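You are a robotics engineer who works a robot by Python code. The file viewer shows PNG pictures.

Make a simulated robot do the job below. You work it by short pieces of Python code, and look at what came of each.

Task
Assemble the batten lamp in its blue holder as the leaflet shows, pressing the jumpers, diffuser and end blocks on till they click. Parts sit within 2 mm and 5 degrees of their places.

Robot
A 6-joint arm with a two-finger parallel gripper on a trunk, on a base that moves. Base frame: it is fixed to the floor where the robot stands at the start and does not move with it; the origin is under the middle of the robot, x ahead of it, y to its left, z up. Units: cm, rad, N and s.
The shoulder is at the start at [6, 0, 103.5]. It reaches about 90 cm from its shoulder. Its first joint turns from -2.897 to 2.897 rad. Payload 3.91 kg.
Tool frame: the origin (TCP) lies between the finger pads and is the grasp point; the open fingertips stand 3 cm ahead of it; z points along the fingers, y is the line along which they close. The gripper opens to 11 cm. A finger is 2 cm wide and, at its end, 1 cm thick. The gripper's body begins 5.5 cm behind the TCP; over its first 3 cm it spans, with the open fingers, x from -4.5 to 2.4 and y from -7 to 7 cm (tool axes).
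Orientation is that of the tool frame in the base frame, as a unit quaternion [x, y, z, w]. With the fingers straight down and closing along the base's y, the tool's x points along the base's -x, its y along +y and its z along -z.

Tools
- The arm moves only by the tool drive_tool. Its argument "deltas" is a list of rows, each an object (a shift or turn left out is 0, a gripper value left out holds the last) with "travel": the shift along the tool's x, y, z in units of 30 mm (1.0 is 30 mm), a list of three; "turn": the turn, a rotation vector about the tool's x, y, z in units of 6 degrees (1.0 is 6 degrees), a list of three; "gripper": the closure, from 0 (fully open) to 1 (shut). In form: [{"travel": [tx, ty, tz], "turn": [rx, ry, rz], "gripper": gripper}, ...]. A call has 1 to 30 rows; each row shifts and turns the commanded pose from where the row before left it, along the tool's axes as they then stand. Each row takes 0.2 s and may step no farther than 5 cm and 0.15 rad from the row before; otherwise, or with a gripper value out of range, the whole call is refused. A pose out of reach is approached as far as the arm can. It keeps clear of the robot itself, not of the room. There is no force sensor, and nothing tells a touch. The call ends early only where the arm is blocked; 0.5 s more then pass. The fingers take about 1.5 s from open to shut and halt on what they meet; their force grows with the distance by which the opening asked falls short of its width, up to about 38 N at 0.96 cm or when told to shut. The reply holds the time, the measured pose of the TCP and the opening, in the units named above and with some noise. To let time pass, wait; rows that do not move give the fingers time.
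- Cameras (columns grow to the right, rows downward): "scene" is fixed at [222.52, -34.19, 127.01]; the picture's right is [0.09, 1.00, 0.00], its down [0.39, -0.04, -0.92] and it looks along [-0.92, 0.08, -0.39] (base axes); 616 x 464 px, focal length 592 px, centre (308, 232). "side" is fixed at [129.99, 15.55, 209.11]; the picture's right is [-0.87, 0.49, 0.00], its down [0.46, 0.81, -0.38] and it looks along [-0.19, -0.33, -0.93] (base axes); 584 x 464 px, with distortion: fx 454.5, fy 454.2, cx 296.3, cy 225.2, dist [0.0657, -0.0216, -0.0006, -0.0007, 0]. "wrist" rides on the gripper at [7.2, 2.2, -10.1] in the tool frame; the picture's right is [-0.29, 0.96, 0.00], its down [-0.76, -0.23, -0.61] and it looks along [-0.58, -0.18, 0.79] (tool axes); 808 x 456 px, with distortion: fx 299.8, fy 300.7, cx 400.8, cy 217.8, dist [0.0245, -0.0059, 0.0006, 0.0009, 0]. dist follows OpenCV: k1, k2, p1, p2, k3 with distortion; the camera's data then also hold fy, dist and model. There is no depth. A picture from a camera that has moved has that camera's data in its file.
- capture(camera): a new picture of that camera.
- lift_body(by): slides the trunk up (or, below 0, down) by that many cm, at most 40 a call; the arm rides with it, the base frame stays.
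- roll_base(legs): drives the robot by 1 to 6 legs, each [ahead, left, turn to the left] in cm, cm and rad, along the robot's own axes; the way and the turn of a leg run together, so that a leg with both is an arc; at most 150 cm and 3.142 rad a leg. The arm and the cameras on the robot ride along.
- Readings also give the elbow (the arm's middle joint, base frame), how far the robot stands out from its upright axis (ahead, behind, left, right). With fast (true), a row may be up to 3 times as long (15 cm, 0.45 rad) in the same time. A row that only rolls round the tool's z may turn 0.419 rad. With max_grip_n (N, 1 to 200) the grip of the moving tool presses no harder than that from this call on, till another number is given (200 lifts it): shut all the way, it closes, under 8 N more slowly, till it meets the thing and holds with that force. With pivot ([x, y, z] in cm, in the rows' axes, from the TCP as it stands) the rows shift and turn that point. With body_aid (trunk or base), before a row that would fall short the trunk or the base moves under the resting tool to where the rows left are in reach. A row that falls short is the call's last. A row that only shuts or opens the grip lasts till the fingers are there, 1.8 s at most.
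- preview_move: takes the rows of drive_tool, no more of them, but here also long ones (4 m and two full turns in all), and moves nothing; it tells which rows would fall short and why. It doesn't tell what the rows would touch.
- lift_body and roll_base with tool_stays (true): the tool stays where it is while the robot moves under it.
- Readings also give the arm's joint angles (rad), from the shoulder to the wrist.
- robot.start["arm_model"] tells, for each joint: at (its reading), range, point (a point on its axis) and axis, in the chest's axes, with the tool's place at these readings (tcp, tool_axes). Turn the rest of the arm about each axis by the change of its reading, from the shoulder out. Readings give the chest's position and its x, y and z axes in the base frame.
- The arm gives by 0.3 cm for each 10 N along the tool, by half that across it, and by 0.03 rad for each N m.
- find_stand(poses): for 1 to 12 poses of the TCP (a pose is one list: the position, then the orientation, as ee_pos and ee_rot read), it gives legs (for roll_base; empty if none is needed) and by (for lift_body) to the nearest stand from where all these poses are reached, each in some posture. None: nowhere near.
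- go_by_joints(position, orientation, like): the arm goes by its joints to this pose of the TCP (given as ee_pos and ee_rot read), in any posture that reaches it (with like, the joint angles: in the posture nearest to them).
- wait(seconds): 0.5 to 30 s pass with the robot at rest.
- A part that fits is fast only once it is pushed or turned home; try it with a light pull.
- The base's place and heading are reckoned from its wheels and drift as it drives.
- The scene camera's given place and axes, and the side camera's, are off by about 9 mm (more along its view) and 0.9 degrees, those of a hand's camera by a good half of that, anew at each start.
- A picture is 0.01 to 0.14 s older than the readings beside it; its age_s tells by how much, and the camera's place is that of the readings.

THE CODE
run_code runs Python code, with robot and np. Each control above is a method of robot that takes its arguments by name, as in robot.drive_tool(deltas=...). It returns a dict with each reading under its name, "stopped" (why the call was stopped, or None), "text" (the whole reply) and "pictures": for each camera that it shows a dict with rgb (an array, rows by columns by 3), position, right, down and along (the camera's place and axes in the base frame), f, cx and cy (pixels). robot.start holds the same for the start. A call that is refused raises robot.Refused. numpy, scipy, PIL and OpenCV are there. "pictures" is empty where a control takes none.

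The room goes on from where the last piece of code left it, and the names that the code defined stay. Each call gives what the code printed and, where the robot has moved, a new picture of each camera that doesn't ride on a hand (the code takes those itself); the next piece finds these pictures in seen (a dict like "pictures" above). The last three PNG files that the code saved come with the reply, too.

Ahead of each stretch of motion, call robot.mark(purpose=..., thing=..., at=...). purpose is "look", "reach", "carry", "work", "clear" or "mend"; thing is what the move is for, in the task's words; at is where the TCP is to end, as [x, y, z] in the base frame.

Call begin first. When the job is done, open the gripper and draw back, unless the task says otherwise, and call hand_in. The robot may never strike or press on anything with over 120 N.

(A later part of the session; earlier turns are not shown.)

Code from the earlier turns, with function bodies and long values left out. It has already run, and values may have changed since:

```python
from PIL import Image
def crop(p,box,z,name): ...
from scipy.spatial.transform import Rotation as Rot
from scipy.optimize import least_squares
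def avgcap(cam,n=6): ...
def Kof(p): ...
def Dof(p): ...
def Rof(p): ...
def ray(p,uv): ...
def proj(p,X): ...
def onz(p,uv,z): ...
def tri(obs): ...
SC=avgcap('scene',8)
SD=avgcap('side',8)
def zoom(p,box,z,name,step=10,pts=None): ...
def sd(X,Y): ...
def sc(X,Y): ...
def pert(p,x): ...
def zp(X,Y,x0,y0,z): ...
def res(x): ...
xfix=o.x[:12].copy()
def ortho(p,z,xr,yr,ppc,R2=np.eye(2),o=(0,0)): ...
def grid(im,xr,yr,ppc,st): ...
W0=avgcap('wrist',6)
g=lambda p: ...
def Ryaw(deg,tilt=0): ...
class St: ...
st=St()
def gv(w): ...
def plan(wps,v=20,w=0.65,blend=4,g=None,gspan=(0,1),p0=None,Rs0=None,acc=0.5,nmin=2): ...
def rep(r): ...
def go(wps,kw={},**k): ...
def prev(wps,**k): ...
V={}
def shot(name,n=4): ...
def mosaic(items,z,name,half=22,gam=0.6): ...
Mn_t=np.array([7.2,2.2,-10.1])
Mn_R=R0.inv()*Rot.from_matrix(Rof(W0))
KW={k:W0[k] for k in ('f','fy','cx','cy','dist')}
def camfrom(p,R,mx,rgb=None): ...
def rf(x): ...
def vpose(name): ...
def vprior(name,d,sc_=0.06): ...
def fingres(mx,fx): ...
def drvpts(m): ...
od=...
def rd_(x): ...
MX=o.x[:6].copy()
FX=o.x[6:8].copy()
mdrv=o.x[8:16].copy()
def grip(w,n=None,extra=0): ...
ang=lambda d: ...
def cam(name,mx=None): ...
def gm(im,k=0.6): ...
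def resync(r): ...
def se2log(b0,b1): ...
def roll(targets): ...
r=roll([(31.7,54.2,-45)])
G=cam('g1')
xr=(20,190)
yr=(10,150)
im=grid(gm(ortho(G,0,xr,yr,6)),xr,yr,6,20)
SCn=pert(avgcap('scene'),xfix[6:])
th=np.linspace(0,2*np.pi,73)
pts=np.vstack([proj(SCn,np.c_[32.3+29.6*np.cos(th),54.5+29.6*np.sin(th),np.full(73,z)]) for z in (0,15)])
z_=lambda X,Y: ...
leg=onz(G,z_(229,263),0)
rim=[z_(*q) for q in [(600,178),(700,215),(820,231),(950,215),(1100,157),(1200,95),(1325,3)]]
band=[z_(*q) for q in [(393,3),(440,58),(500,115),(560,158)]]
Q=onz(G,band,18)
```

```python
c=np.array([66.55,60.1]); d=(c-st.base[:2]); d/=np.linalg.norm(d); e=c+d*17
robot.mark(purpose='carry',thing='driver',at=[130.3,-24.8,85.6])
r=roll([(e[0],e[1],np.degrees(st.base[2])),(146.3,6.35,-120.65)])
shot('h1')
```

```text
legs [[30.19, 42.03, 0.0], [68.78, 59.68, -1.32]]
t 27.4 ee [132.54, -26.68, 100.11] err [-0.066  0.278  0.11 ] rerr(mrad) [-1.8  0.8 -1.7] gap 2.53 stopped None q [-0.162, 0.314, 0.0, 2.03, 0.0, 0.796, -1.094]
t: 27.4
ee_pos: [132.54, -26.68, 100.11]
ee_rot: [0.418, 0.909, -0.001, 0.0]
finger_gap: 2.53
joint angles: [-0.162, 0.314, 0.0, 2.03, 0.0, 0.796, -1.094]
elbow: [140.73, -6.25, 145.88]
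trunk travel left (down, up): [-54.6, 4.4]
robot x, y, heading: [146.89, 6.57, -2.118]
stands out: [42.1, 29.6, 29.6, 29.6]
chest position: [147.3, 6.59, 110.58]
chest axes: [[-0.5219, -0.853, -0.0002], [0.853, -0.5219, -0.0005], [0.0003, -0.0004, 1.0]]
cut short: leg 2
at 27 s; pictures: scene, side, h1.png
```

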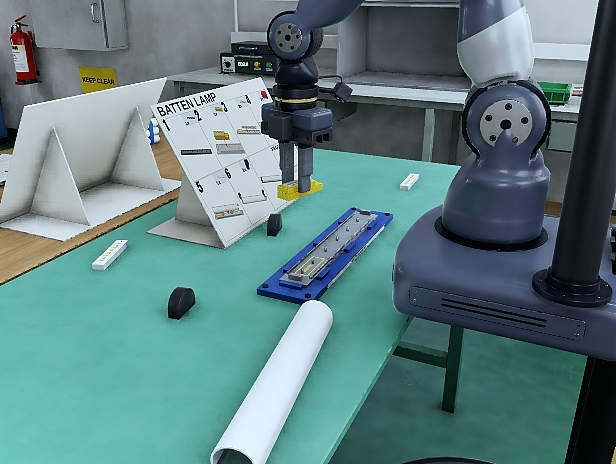

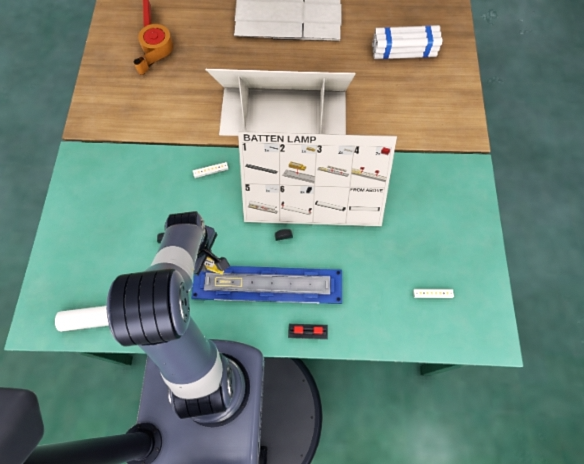

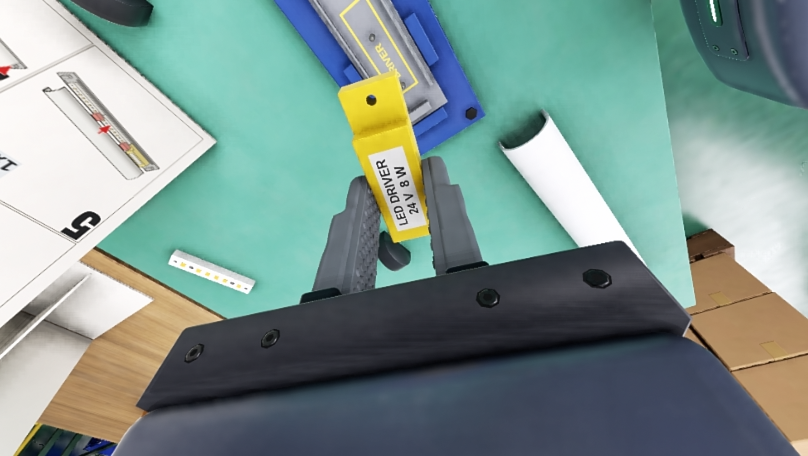

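```python
print({k:v for k,v in st.last.items() if k not in('pictures','text')})
SCn=pert(avgcap('scene'),xfix[6:]); SDn=pert(avgcap('side'),xfix[:6])
d1=np.abs(SCn['rgb'].astype(int)-SC['rgb']).max(2); d2=np.abs(SDn['rgb'].astype(int)-SD['rgb']).max(2)
Image.fromarray(np.hstack([np.clip(d1*4,0,255),np.clip(d2*4,0,255)]).astype(np.uint8)).save('a.png')
zoom(V['h1'],(260,0,580,180),4.5,'b.png',20)
zoom(V['h1'],(0,0,280,320),4,'c.png',20)
```

```text
{'stopped': None, 't': 27.4, 'ee_pos': [132.54, -26.68, 100.11], 'ee_rot': [0.418, 0.909, -0.001, 0.0], 'finger_gap': 2.53, 'joint angles': [-0.162, 0.314, 0.0, 2.03, 0.0, 0.796, -1.094], 'elbow': [140.73, -6.25, 145.88], 'trunk travel left (down, up)': [-54.6, 4.4], 'robot x, y, heading': [146.89, 6.57, -2.118], 'stands out': [42.1, 29.6, 29.6, 29.6], 'chest position': [147.3, 6.59, 110.58], 'chest axes': [[-0.5219, -0.853, -0.0002], [0.853, -0.5219, -0.0005], [0.0003, -0.0004, 1.0]], 'cut short': 'leg 2'}
at 27 s; pictures: a.png, b.png, c.png
```

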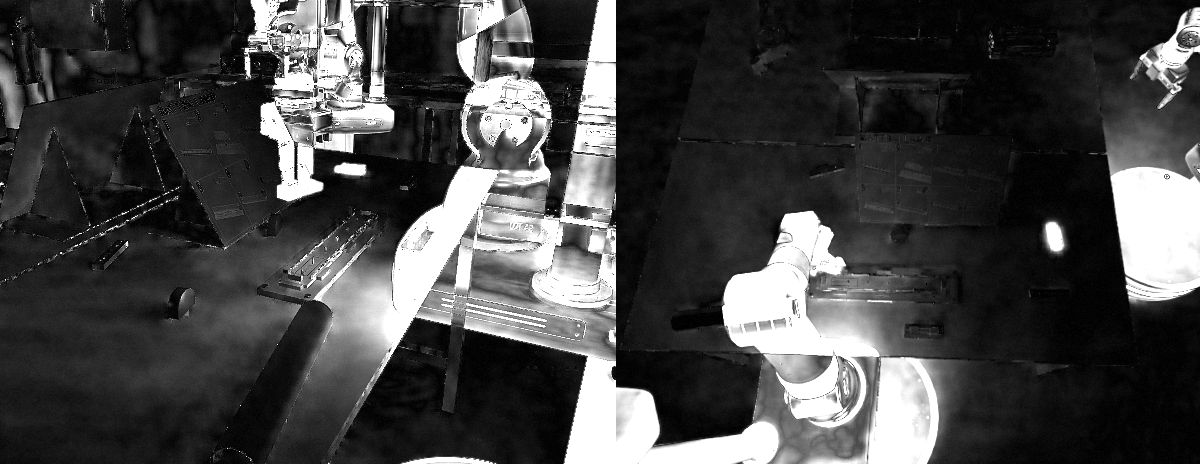

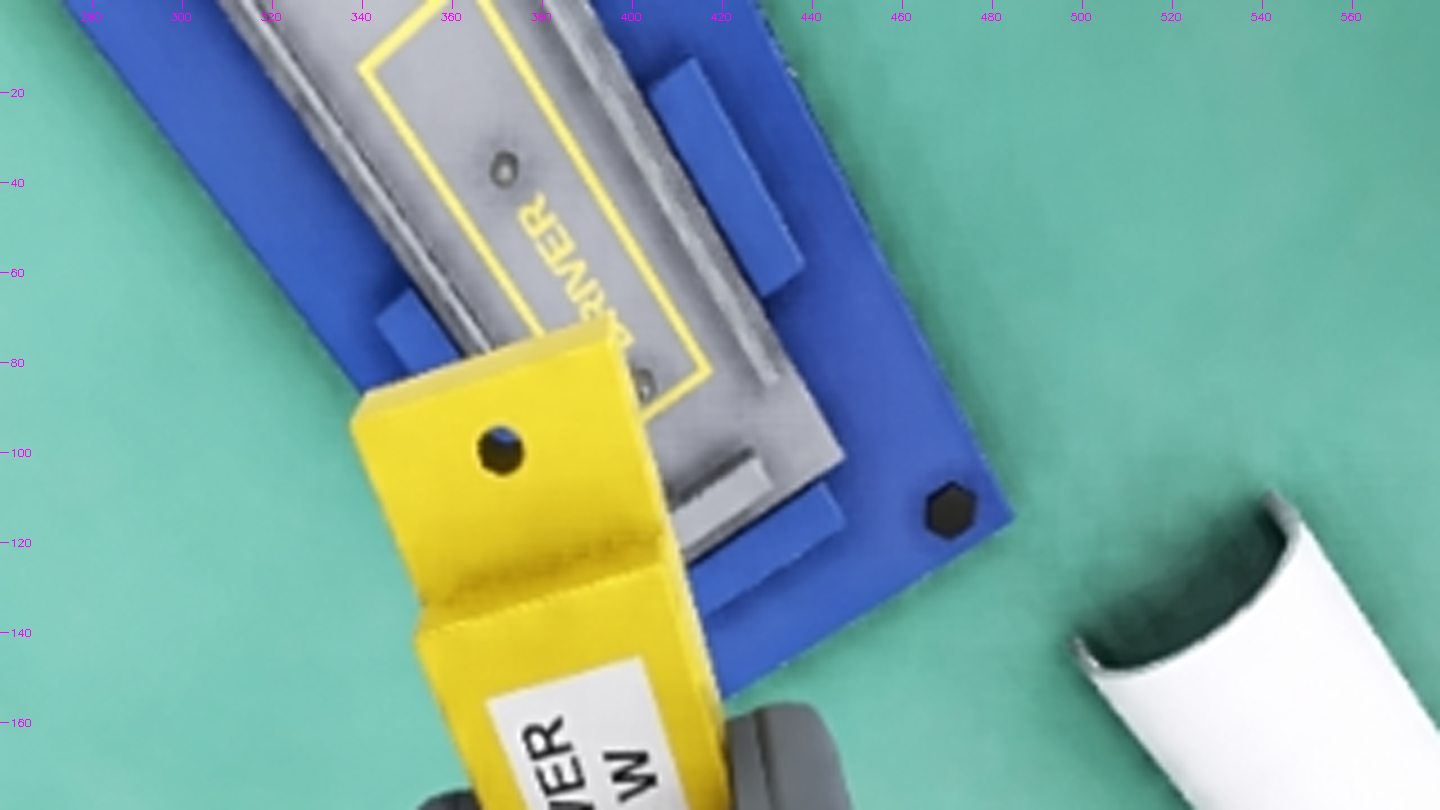

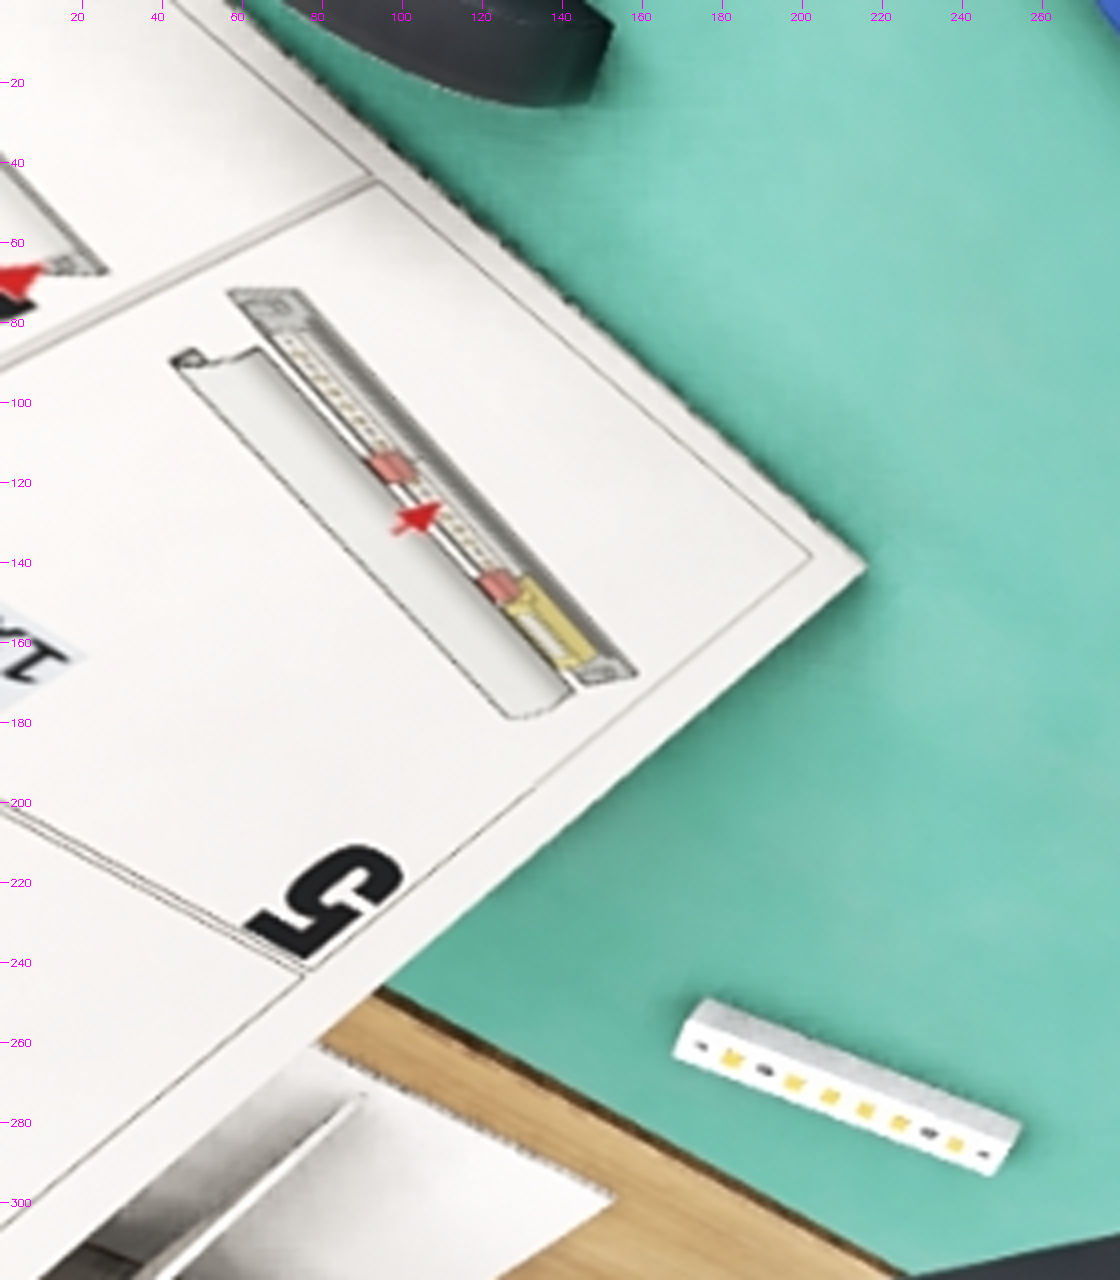

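```python
H1=cam('h1'); z_=lambda X,Y:zp(X,Y,260,0,4.5)
Q=onz(H1,[z_(358,67),z_(710,371),z_(504,168),z_(643,384),z_(846,458),z_(951,510)],81.7); print(Q)
print(ang(Q[3]-Q[2]), ang(onz(H1,z_(710,371),81.7)-onz(H1,z_(478,0),81.7)), ang(onz(H1,z_(1016,518),81.)-onz(H1,z_(750,0),81.)))
pc=(Q[2]+Q[3])/2; print(pc)
robot.mark(purpose='carry',thing='driver',at=[pc[0],pc[1],85.7])
r=go([((pc[0]-1.2,pc[1]+0.5,93.5),Ryaw(-33))],v=14)
shot('h2')
```

```text
[[125.861 -23.213  81.7  ]
 [133.643 -25.14   81.7  ]
 [128.715 -23.582  81.7  ]
 [132.529 -25.895  81.7  ]
 [136.932 -25.506  81.7  ]
 [139.479 -25.542  81.7  ]]
-31.23175590456144 -30.60977796823197 -31.22339999834544
[130.622 -24.738  81.7  ]
t 29.0 ee [129.51, -23.96, 93.49] err [ 0.088  0.278 -0.01 ] rerr(mrad) [ 0.6  1.9 -2.4] gap 2.53 stopped None q [-0.028, 0.483, 0.0, 2.107, -0.002, 0.55, -1.513]
at 29 s; pictures: scene, side, h2.png
```

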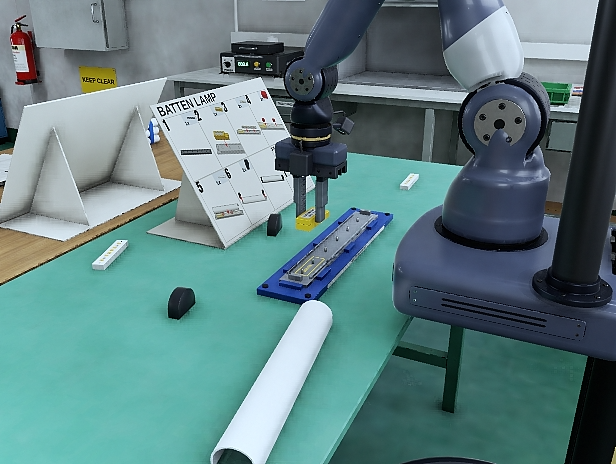

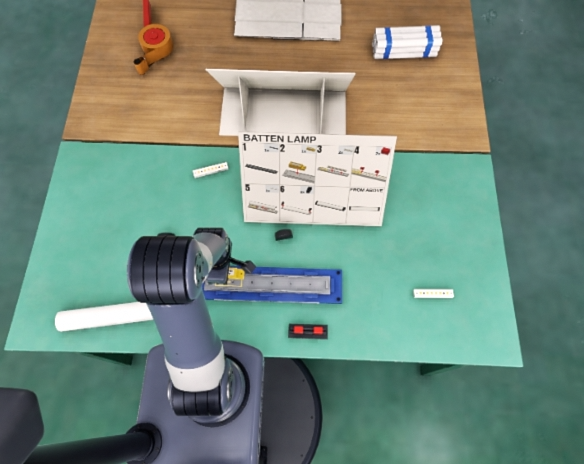

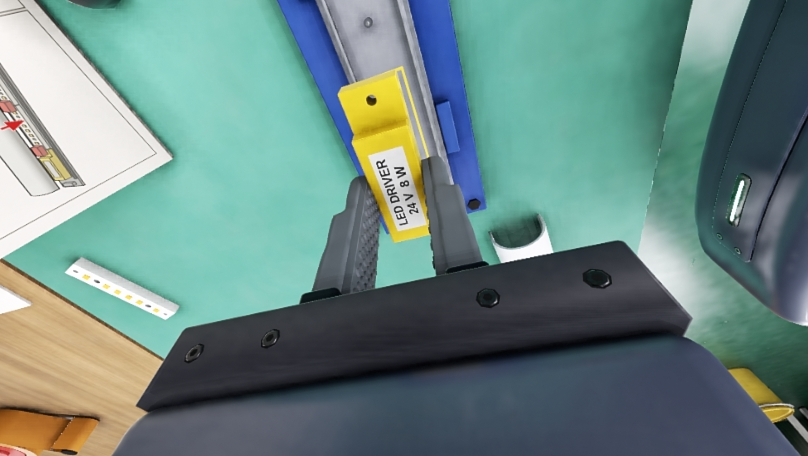

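```python
off=np.array([0.02,0.25,0.03]); st.p=st.p+off
for n in ('h1','h2'): V[n]['cmd']=(V[n]['cmd'][0]+off,V[n]['cmd'][1])
zoom(V['h2'],(290,0,500,130),6.5,'a.png',10)
zoom(V['h2'],(400,90,560,270),6.5,'b.png',10)
zoom(V['h1'],(300,0,500,160),7,'c.png',10)
```

```text
at 29 s; pictures: a.png, b.png, c.png
```

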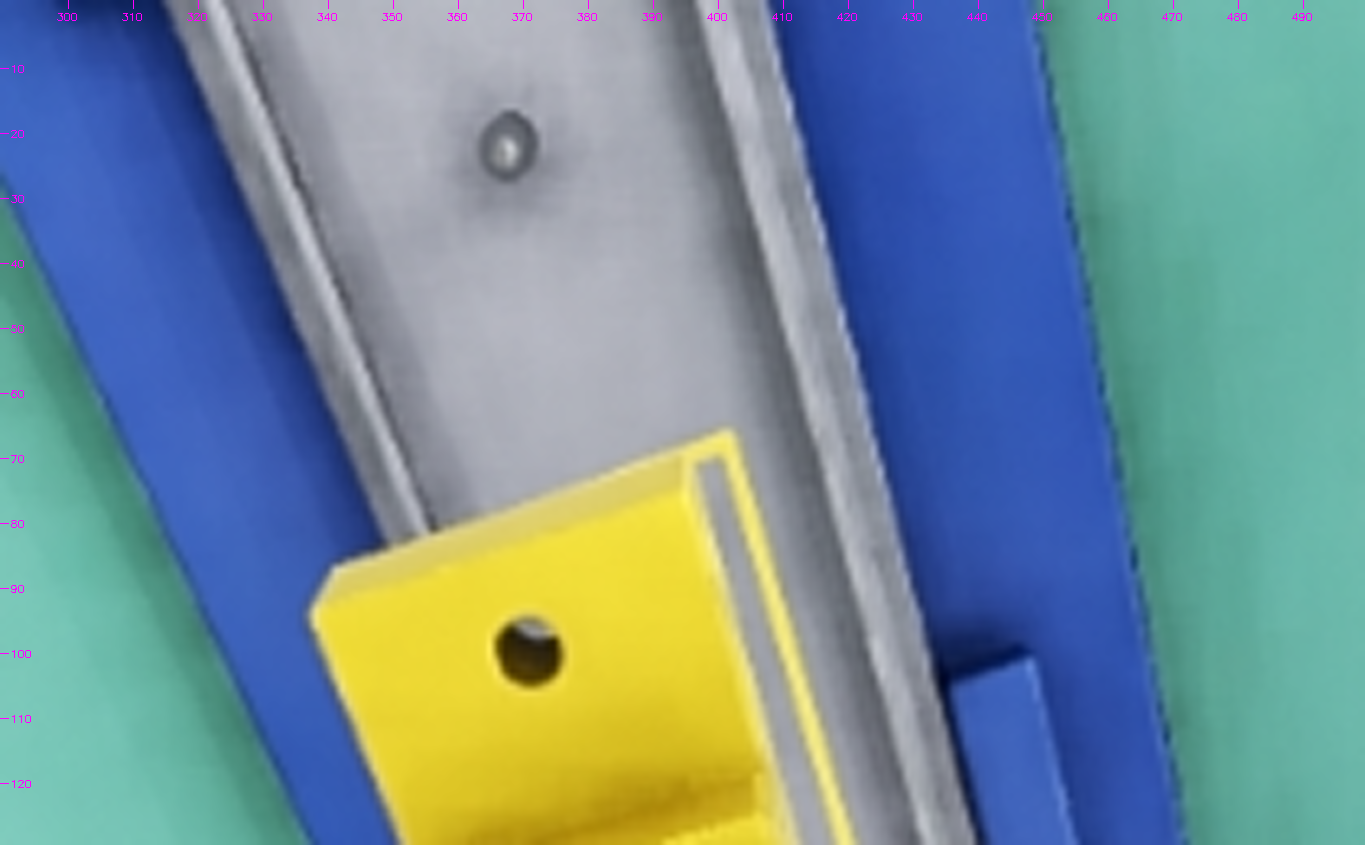

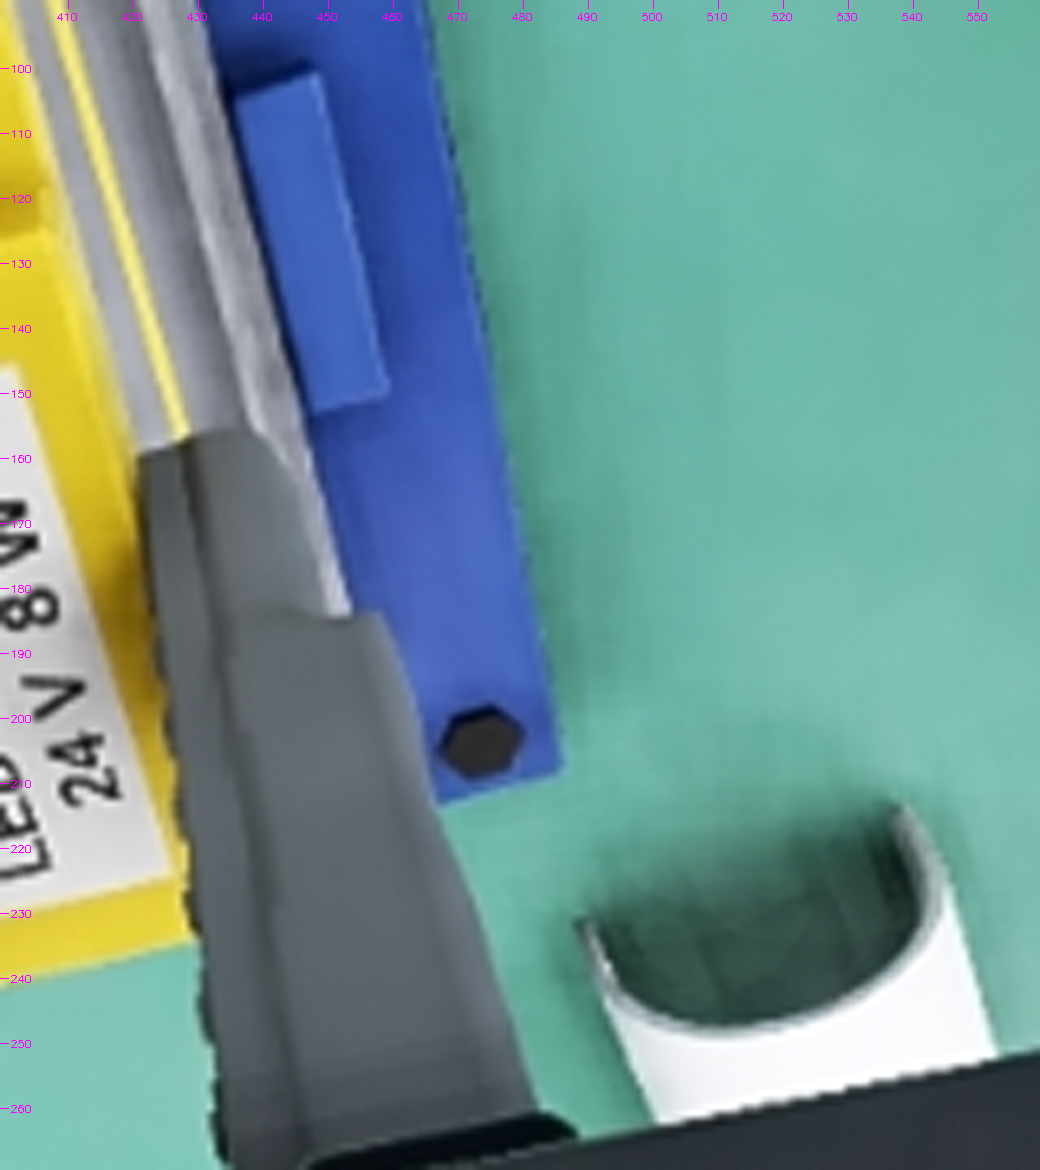

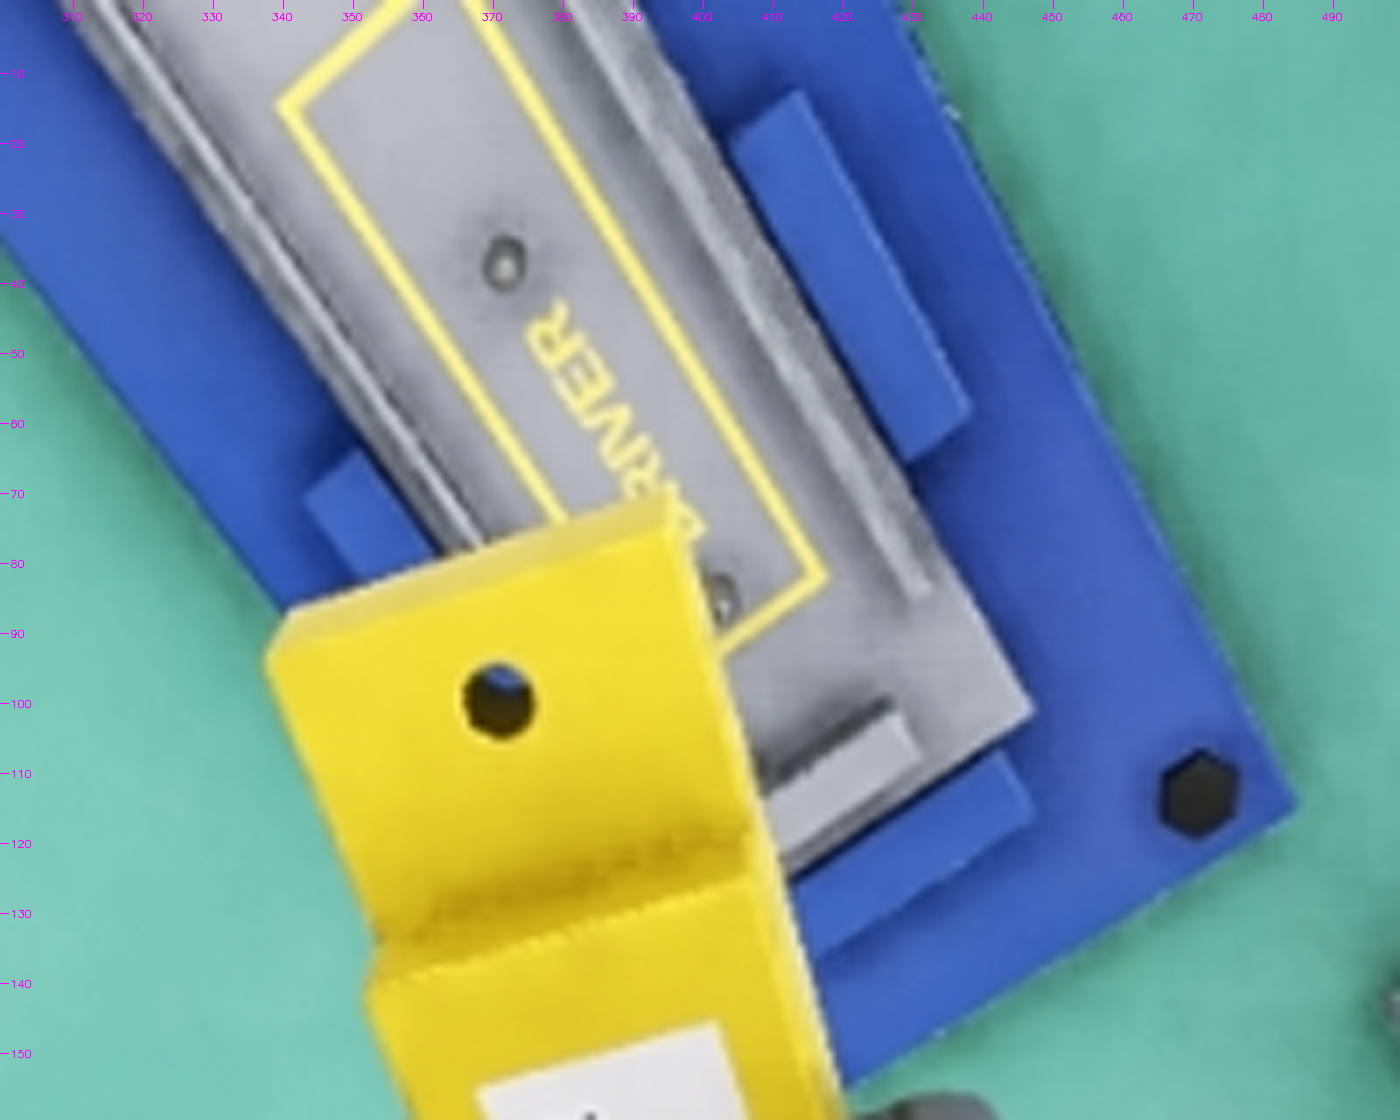

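```python
def rv(v):
    t=np.linalg.norm(v)
    K=np.array([[0,-v[2],v[1]],[v[2],0,-v[0]],[-v[1],v[0],0]])
    return np.eye(3)+K+K@K/2 if t<1e-6 else np.eye(3)+np.sin(t)/t*K+(1-np.cos(t))/t**2*K@K
def Rz(a): return np.array([[np.cos(a),-np.sin(a),0],[np.sin(a),np.cos(a),0],[0,0,1]])
MnR=Mn_R.as_matrix(); kd=Dof(W0)
def pjc(c):
    x=c[:,0]/c[:,2];y=c[:,1]/c[:,2];r2=x*x+y*y;f=1+kd[0]*r2+kd[1]*r2*r2
    return np.c_[(x*f+2*kd[2]*x*y+kd[3]*(r2+2*x*x))*KW['f']+KW['cx'],(y*f+kd[2]*(r2+2*y*y)+2*kd[3]*x*y)*KW['fy']+KW['cy']]
def pjt(mx,X): return pjc((np.atleast_2d(X)-Mn_t-mx[:3])@(rv(mx[3:6])@MnR))
_vp={}
def vmean(name):
    if name not in _vp:
        cp,cR,p1,p2,R1,R2=vpose(name); w=np.array([1/.06**2,1/.09**2,1/.12**2])
        _vp[name]=((cp*w[0]+p1*w[1]+p2*w[2])/w.sum(),Rot.concatenate([cR,R1,R2]).mean().as_matrix())
    return _vp[name]
def pjw(P,name,X):
    p,R=vmean(name); d=P['v_'+name]
    return pjt(P['mx'],(np.atleast_2d(X)-p-d[:3])@(rv(d[3:])@R))
def solve(P0,fun,pri={},fixed=(),loss='soft_l1',verbose=True):
    P0={k:np.atleast_1d(np.array(v,float)) for k,v in P0.items()}
    keys=[k for k in P0 if k not in fixed]; idx=np.cumsum([0]+[len(P0[k]) for k in keys])
    def un(x):
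        P=dict(P0)
        for k,a,b in zip(keys,idx,idx[1:]): P[k]=x[a:b]
        return P
    vs=np.array([.05,.05,.05,.0015,.0015,.0015])
    def f(x):
        P=un(x); r=[np.ravel(a) for a in fun(P)]
        r+=[P[k]/vs for k in keys if k.startswith('v_') and k not in pri]
        r+=[np.ravel((P[k]-m)/sg) for k,(m,sg) in pri.items()]
        return np.concatenate(r)
    o=least_squares(f,np.concatenate([P0[k] for k in keys]),loss=loss,f_scale=1.5,x_scale='jac')
    S=un(np.sqrt(np.abs(np.diag(np.linalg.pinv(o.jac.T@o.jac))))); P=un(o.x)
    if verbose:
        print('cost',round(o.cost,1),'n',len(o.fun),'par',len(o.x))
        for k in keys: print(k,P[k].round(4) if k!='mx' else np.r_[P[k][:3],P[k][3:]*1000],'+-',S[k].round(4) if k!='mx' else np.r_[S[k][:3],S[k][3:]*1000])
    return P
def picks(x0,y0,z,**k): return {n:zp(*v,x0,y0,z) for n,v in k.items()}
od['w4']=picks(330,50,6,A=(175,432),B=(469,342),C=(631,931),D=(389,992),E=(102,181),F=(406,82),F0=(403,61),hole=(278,213),l1=(259,501),l2=(437,449),l3=(568,886),l4=(413,925))
od['w5']=picks(320,60,5.5,A=(173,463),B=(487,367),C=(654,956),D=(406,1015),E=(96,197),F=(419,91),F0=(417,61),E0=(120,156),hole=(282,230),l1=(263,534),l2=(456,479),l3=(588,911),l4=(427,951))
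od['w3']=picks(200,0,7,C=(936,552),D=(533,712),C0=(991,467),l3=(787,429),l4=(520,542))
odh=picks(300,0,7,A=(362,990),B=(754,872),E=(262,655),F=(666,525),F0=(666,488),E0=(291,613),hole=(500,701),l1=(475,1089),l2=(718,1021))
odh.update(picks(400,90,6.5,l3=(172,876)))
oh={'h1':picks(300,0,7,oA=(274,104),oC=(830,577),iA=(303,108),iC=(803,572),cc=(1036,709),scr=(1198,797),pc=(1299,801),g1=(733,145),g2=(800,90),g3=(972,409),g4=(907,463),pin2=(505,264),pin1=(716,601),t1=(893,708),t2=(925,759),t0=(888,697),rb=(922,597)),
 'h2':{**picks(290,0,6.5,oB=(732,428),iB=(722,454),pin3=(510,146)),**picks(400,90,6.5,g1=(237,101),g2=(319,74),g3=(389,396),g4=(311,416),scr=(483,745),pc=(565,770))}}
def hpts(P):
    oL,oW,ow=P['out']; zf=P['hz'][0]; zp_,zg,zs,zt_=P['hz'][1:]; ga,gb,gc,gd=P['lug']
    return dict(oA=(-oL/2,-oW/2,zf),oB=(-oL/2,oW/2,zf),oC=(oL/2,oW/2,zf),iA=(-oL/2+ow,-oW/2+ow,zf),iB=(-oL/2+ow,oW/2-ow,zf),iC=(oL/2-ow,oW/2-ow,zf),
     cc=(*P['cc'],zf),scr=(*P['scr'],zs),pc=(*P['pc'],zp_),g1=(ga,gc,zg),g2=(ga,gd,zg),g3=(gb,gd,zg),g4=(gb,gc,zg),
     pin1=(P['pins'][0],0,zf+.4),pin2=(P['pins'][1],0,zf+.4),pin3=(P['pins'][2],0,zf+.4),t1=(P['ten'][0],P['ten'][2],zt_),t2=(P['ten'][1],P['ten'][2],zt_),t0=(P['ten'][0],P['ten'][2],zf),rb=(*P['rb'],zf+.4))
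def fdrv(P):
    r=[fingres(P['mx'],P['fx'])]; pts=drvpts(P['md'])
    for v in od:
        q=P['d1'] if v in('w1','w2') else P['d2']
        X=np.array([pts[k] for k in od[v]])@Rz(q[2]).T+[q[0],q[1],P['zt'][0]]
        r.append((pjw(P,v,X)-list(od[v].values()))/0.35)
    X=np.array([pts[k] for k in odh])@rv(P['dh'][3:]).T@np.diag([1.,-1,-1])+P['dh'][:3]
    r.append((pjt(P['mx'],X)-list(odh.values()))/0.35)
    r.append((P['md'][1]-2.6)/0.05)
    return r
def fhol(P):
    r=[];pts=hpts(P);q=P['H']
    for v in oh:
        X=np.array([pts[k] for k in oh[v]])@Rz(q[2]).T+[q[0],q[1],P['zt'][0]]
        r.append((pjw(P,v,X)-list(oh[v].values()))/0.35)
    return r
PP=dict(mx=MX,fx=FX,md=mdrv,zt=80,d1=[68.54,-6.3,np.radians(247)],d2=[67.3,-15.2,np.radians(250)],dh=[0,0,4,0,0,0],
 H=[129.6,-24.1,np.radians(-31)],out=[8.2,2.8,.2],hz=[1.7,1.2,1.8,1.4,2.5],lug=[.5,4.5,2.9,3.9],cc=[6.8,2.8],scr=[9,4],pc=[10,5],pins=[3.3,-1.1,-6.6],ten=[5.5,6.3,1.3],rb=[4.5,2.2])
for v in list(od)+list(oh): PP['v_'+v]=np.zeros(6)
PP=solve(PP,lambda P:fdrv(P)+fhol(P),pri=dict(hz=(np.array([1.7,1.2,1.8,1.4,2.5]),np.array([.25,.25,.3,.3,.4]))))
print(np.degrees(PP['H'][2]))
```

```text
cost 47.6 n 258 par 100
mx [ 0.432  0.019 -0.148 -6.432 -5.552 -4.757] +- [0.059 0.054 0.069 2.962 3.214 1.853]
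fx [0.959 0.077] +- [0.009 0.022]
md [6.161 2.57  1.997 1.823 1.097 4.263 4.607 1.623] +- [0.03  0.014 0.04  0.014 0.039 0.023 0.024 0.012]
zt [79.875] +- [0.11]
d1 [68.522 -6.294  4.313] +- [0.066 0.066 0.003]
d2 [ 67.33  -15.171   4.362] +- [0.045 0.046 0.002]
dh [-0.031 -0.06   4.114  0.014  0.022 -0.005] +- [0.052 0.03  0.101 0.011 0.007 0.004]
H [129.794 -24.035  -0.557] +- [0.066 0.071 0.004]
out [7.66  2.521 0.21 ] +- [0.059 0.041 0.017]
hz [1.85  1.218 1.951 1.396 2.346] +- [0.173 0.168 0.15  0.179 0.205]
lug [-0.653  3.251  2.772  3.699] +- [0.032 0.045 0.03  0.033]
cc [6.757 2.683] +- [0.058 0.046]
scr [9.197 3.972] +- [0.103 0.053]
pc [10.119  5.066] +- [0.104 0.057]
pins [ 3.186 -1.19  -6.763] +- [0.039 0.03  0.054]
ten [5.53  6.327 1.171] +- [0.048 0.069 0.034]
rb [4.609 2.161] +- [0.045 0.04 ]
v_w1 [ 0.005  0.024  0.007  0.001  0.    -0.   ] +- [0.045 0.045 0.046 0.002 0.001 0.001]
v_w2 [-0.005 -0.024 -0.017 -0.    -0.     0.   ] +- [0.045 0.045 0.041 0.002 0.002 0.002]
v_w4 [ 0.025 -0.028  0.042 -0.     0.     0.   ] +- [0.033 0.036 0.039 0.002 0.002 0.001]
v_w5 [-0.014  0.026 -0.038  0.     0.     0.   ] +- [0.032 0.035 0.038 0.002 0.002 0.001]
v_w3 [-0.01   0.002  0.015  0.    -0.    -0.   ] +- [0.035 0.04  0.044 0.002 0.002 0.002]
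v_h1 [ 0.013 -0.02   0.012 -0.    -0.    -0.   ] +- [0.043 0.042 0.049 0.001 0.001 0.001]
v_h2 [-0.013  0.02  -0.02   0.     0.     0.   ] +- [0.043 0.042 0.049 0.002 0.002 0.001]
-31.93101630540351
at 29 s; pictures: none, as the robot has not moved
```

```python
MX=PP['mx'].copy()
def camP(P,name):
    p,R=vmean(name); d=P.get('v_'+name,np.zeros(6)); return camfrom(p+d[:3],Rot.from_matrix(rv(d[3:])@R),P['mx'],V[name]['rgb'])
def hview(P,name,z,xr,yr,ppc,st_=1):
    q=P['H']; im=ortho(camP(P,name),z,xr,yr,ppc,Rz(q[2])[:2,:2],q[:2]); return grid(im,xr,yr,ppc,st_) if st_ else im
zf=PP['zt'][0]+PP['hz'][0]
Image.fromarray(np.vstack([hview(PP,n,zf,(-9,11),(-5.5,5.5),65,1) for n in('h1','h2')])).save('a.png')
```

```text
at 29 s; pictures: a.png
```

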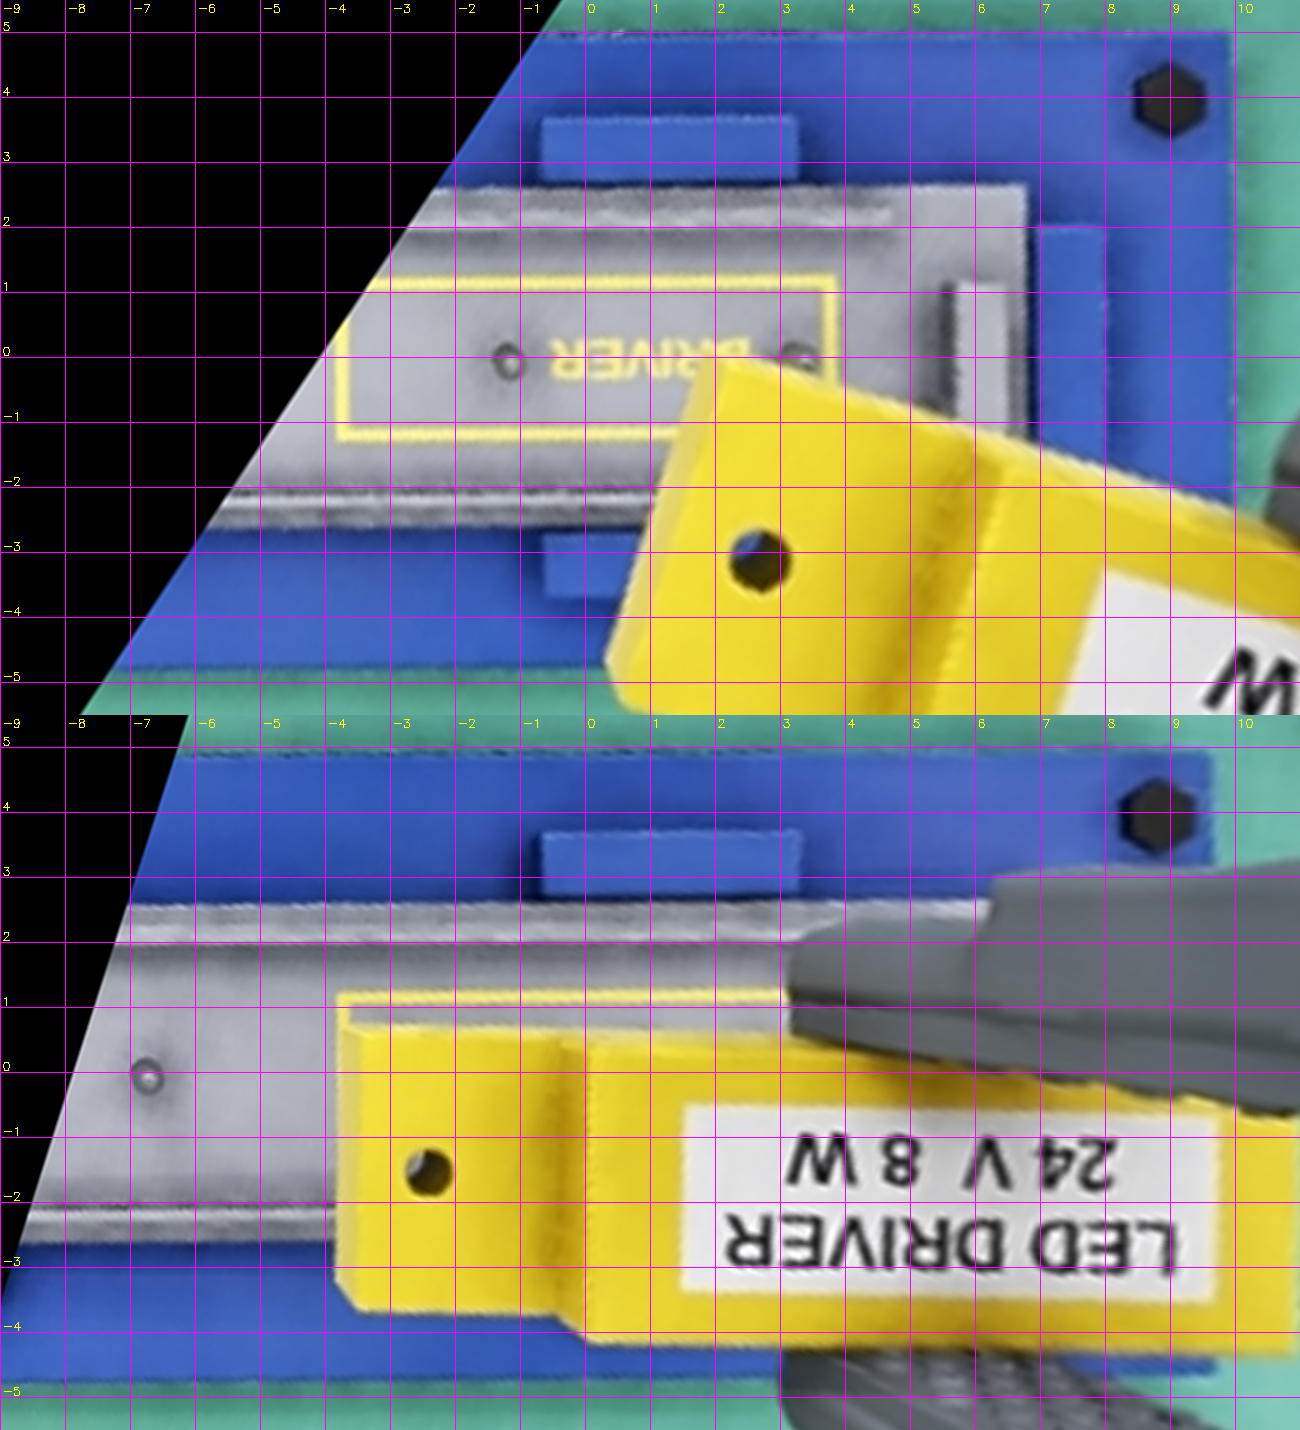

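```python
odh.update(picks(320,60,5.5,D=(408,1008),l3=(588,903),l4=(427,944)))
PP=solve(PP,lambda P:fdrv(P)+fhol(P)+[P['dh'][3:5]/0.003,(P['H'][2]-np.radians(-31.6))/0.002],pri=dict(hz=(np.array([1.7,1.2,1.8,1.4,2.5]),np.array([.25,.25,.3,.3,.4]))),verbose=False)
for k in('mx','dh','H','hz','zt','pins','md','out'): print(k,PP[k].round(4))
def hw(P,l,b,z): return Rz(P['H'][2])@[l,b,z]+[P['H'][0],P['H'][1],P['zt'][0]]
def tcp_for(Xw,yaw_part,dh):
    # part frame x at world yaw yaw_part; part = diag(1,-1,-1)*rv(dh) in the tool
    Rt=Rot.from_matrix(Rz(yaw_part)@(np.diag([1.,-1,-1])@rv(np.r_[0,0,dh[5]])).T)
    return Xw-Rt.apply(dh[:3]),Rt
p,Rt=tcp_for(hw(PP,0.97,0,PP['hz'][0]),PP['H'][2]+np.pi,PP['dh']); print(p,ang(-Rt.as_matrix()[:,0]))
r=go([(p+[0,0,3.5],Rt),(p+[0,0,1.7],Rt)],v=8,blend=1.5)
shot('h3')
zoom(V['h3'],(290,0,500,170),6.5,'a.png',10)
```

```text
mx [ 0.432 -0.011 -0.154 -0.008 -0.005 -0.006]
dh [ 0.001 -0.018  4.12   0.     0.004  0.001]
H [129.807 -24.016  -0.553]
hz [1.858 1.207 1.933 1.385 2.356]
zt [79.879]
pins [ 3.186 -1.19  -6.769]
md [6.167 2.568 1.993 1.815 1.069 4.259 4.613 1.623]
out [7.667 2.504 0.21 ]
[130.643 -24.51   85.856] -31.736029156403976
t 30.6 ee [130.68, -24.55, 87.58] err [ 0.037 -0.04   0.024] rerr(mrad) [ 3.8 -1.1 -7.4] gap 2.53 stopped None q [-0.07, 0.684, 0.0, 2.11, -0.003, 0.347, -1.484]
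at 31 s; pictures: scene, side, h3.png, a.png
```

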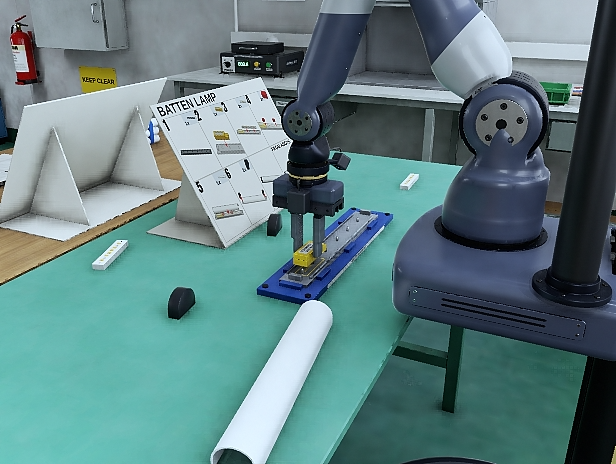

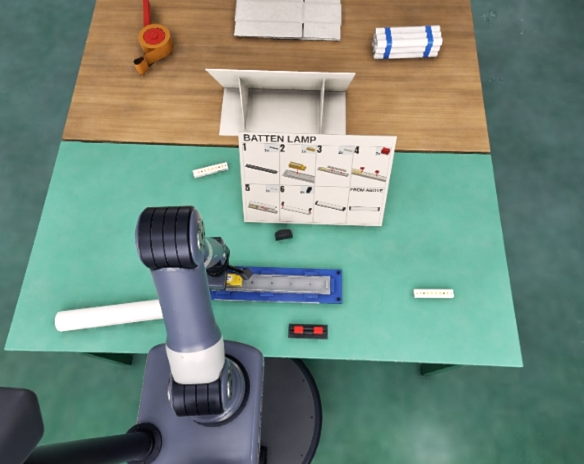

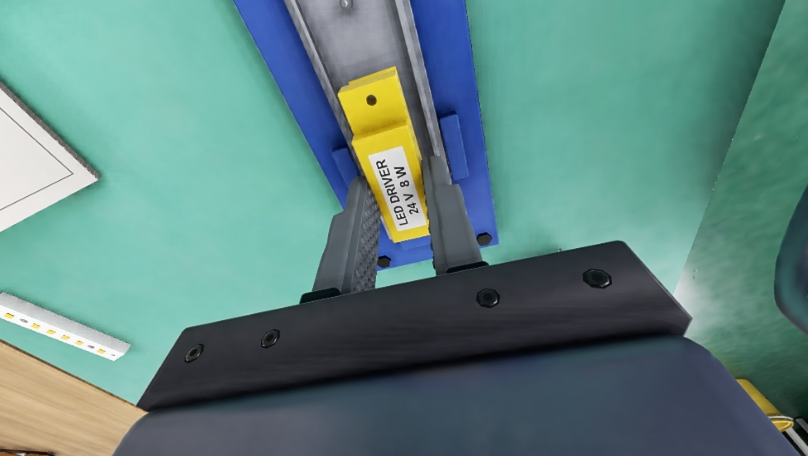

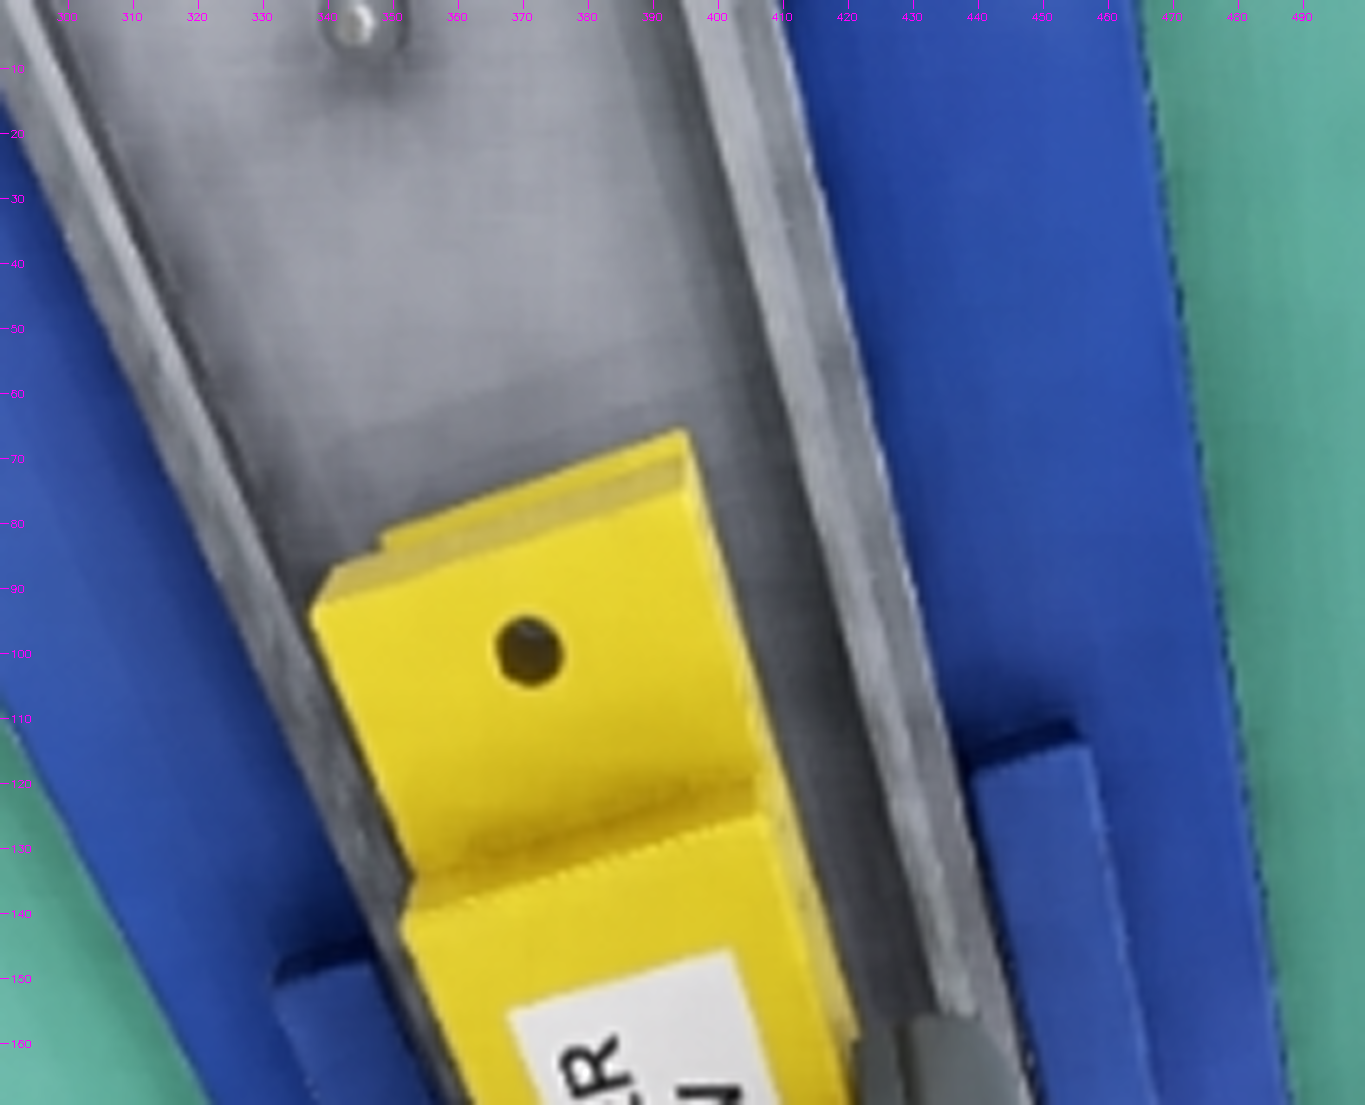

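```python
zoom(gm(V['h3']['rgb'],0.75),(360,140,520,280),8,'a.png',10)
```

```text
at 31 s; pictures: a.png
```

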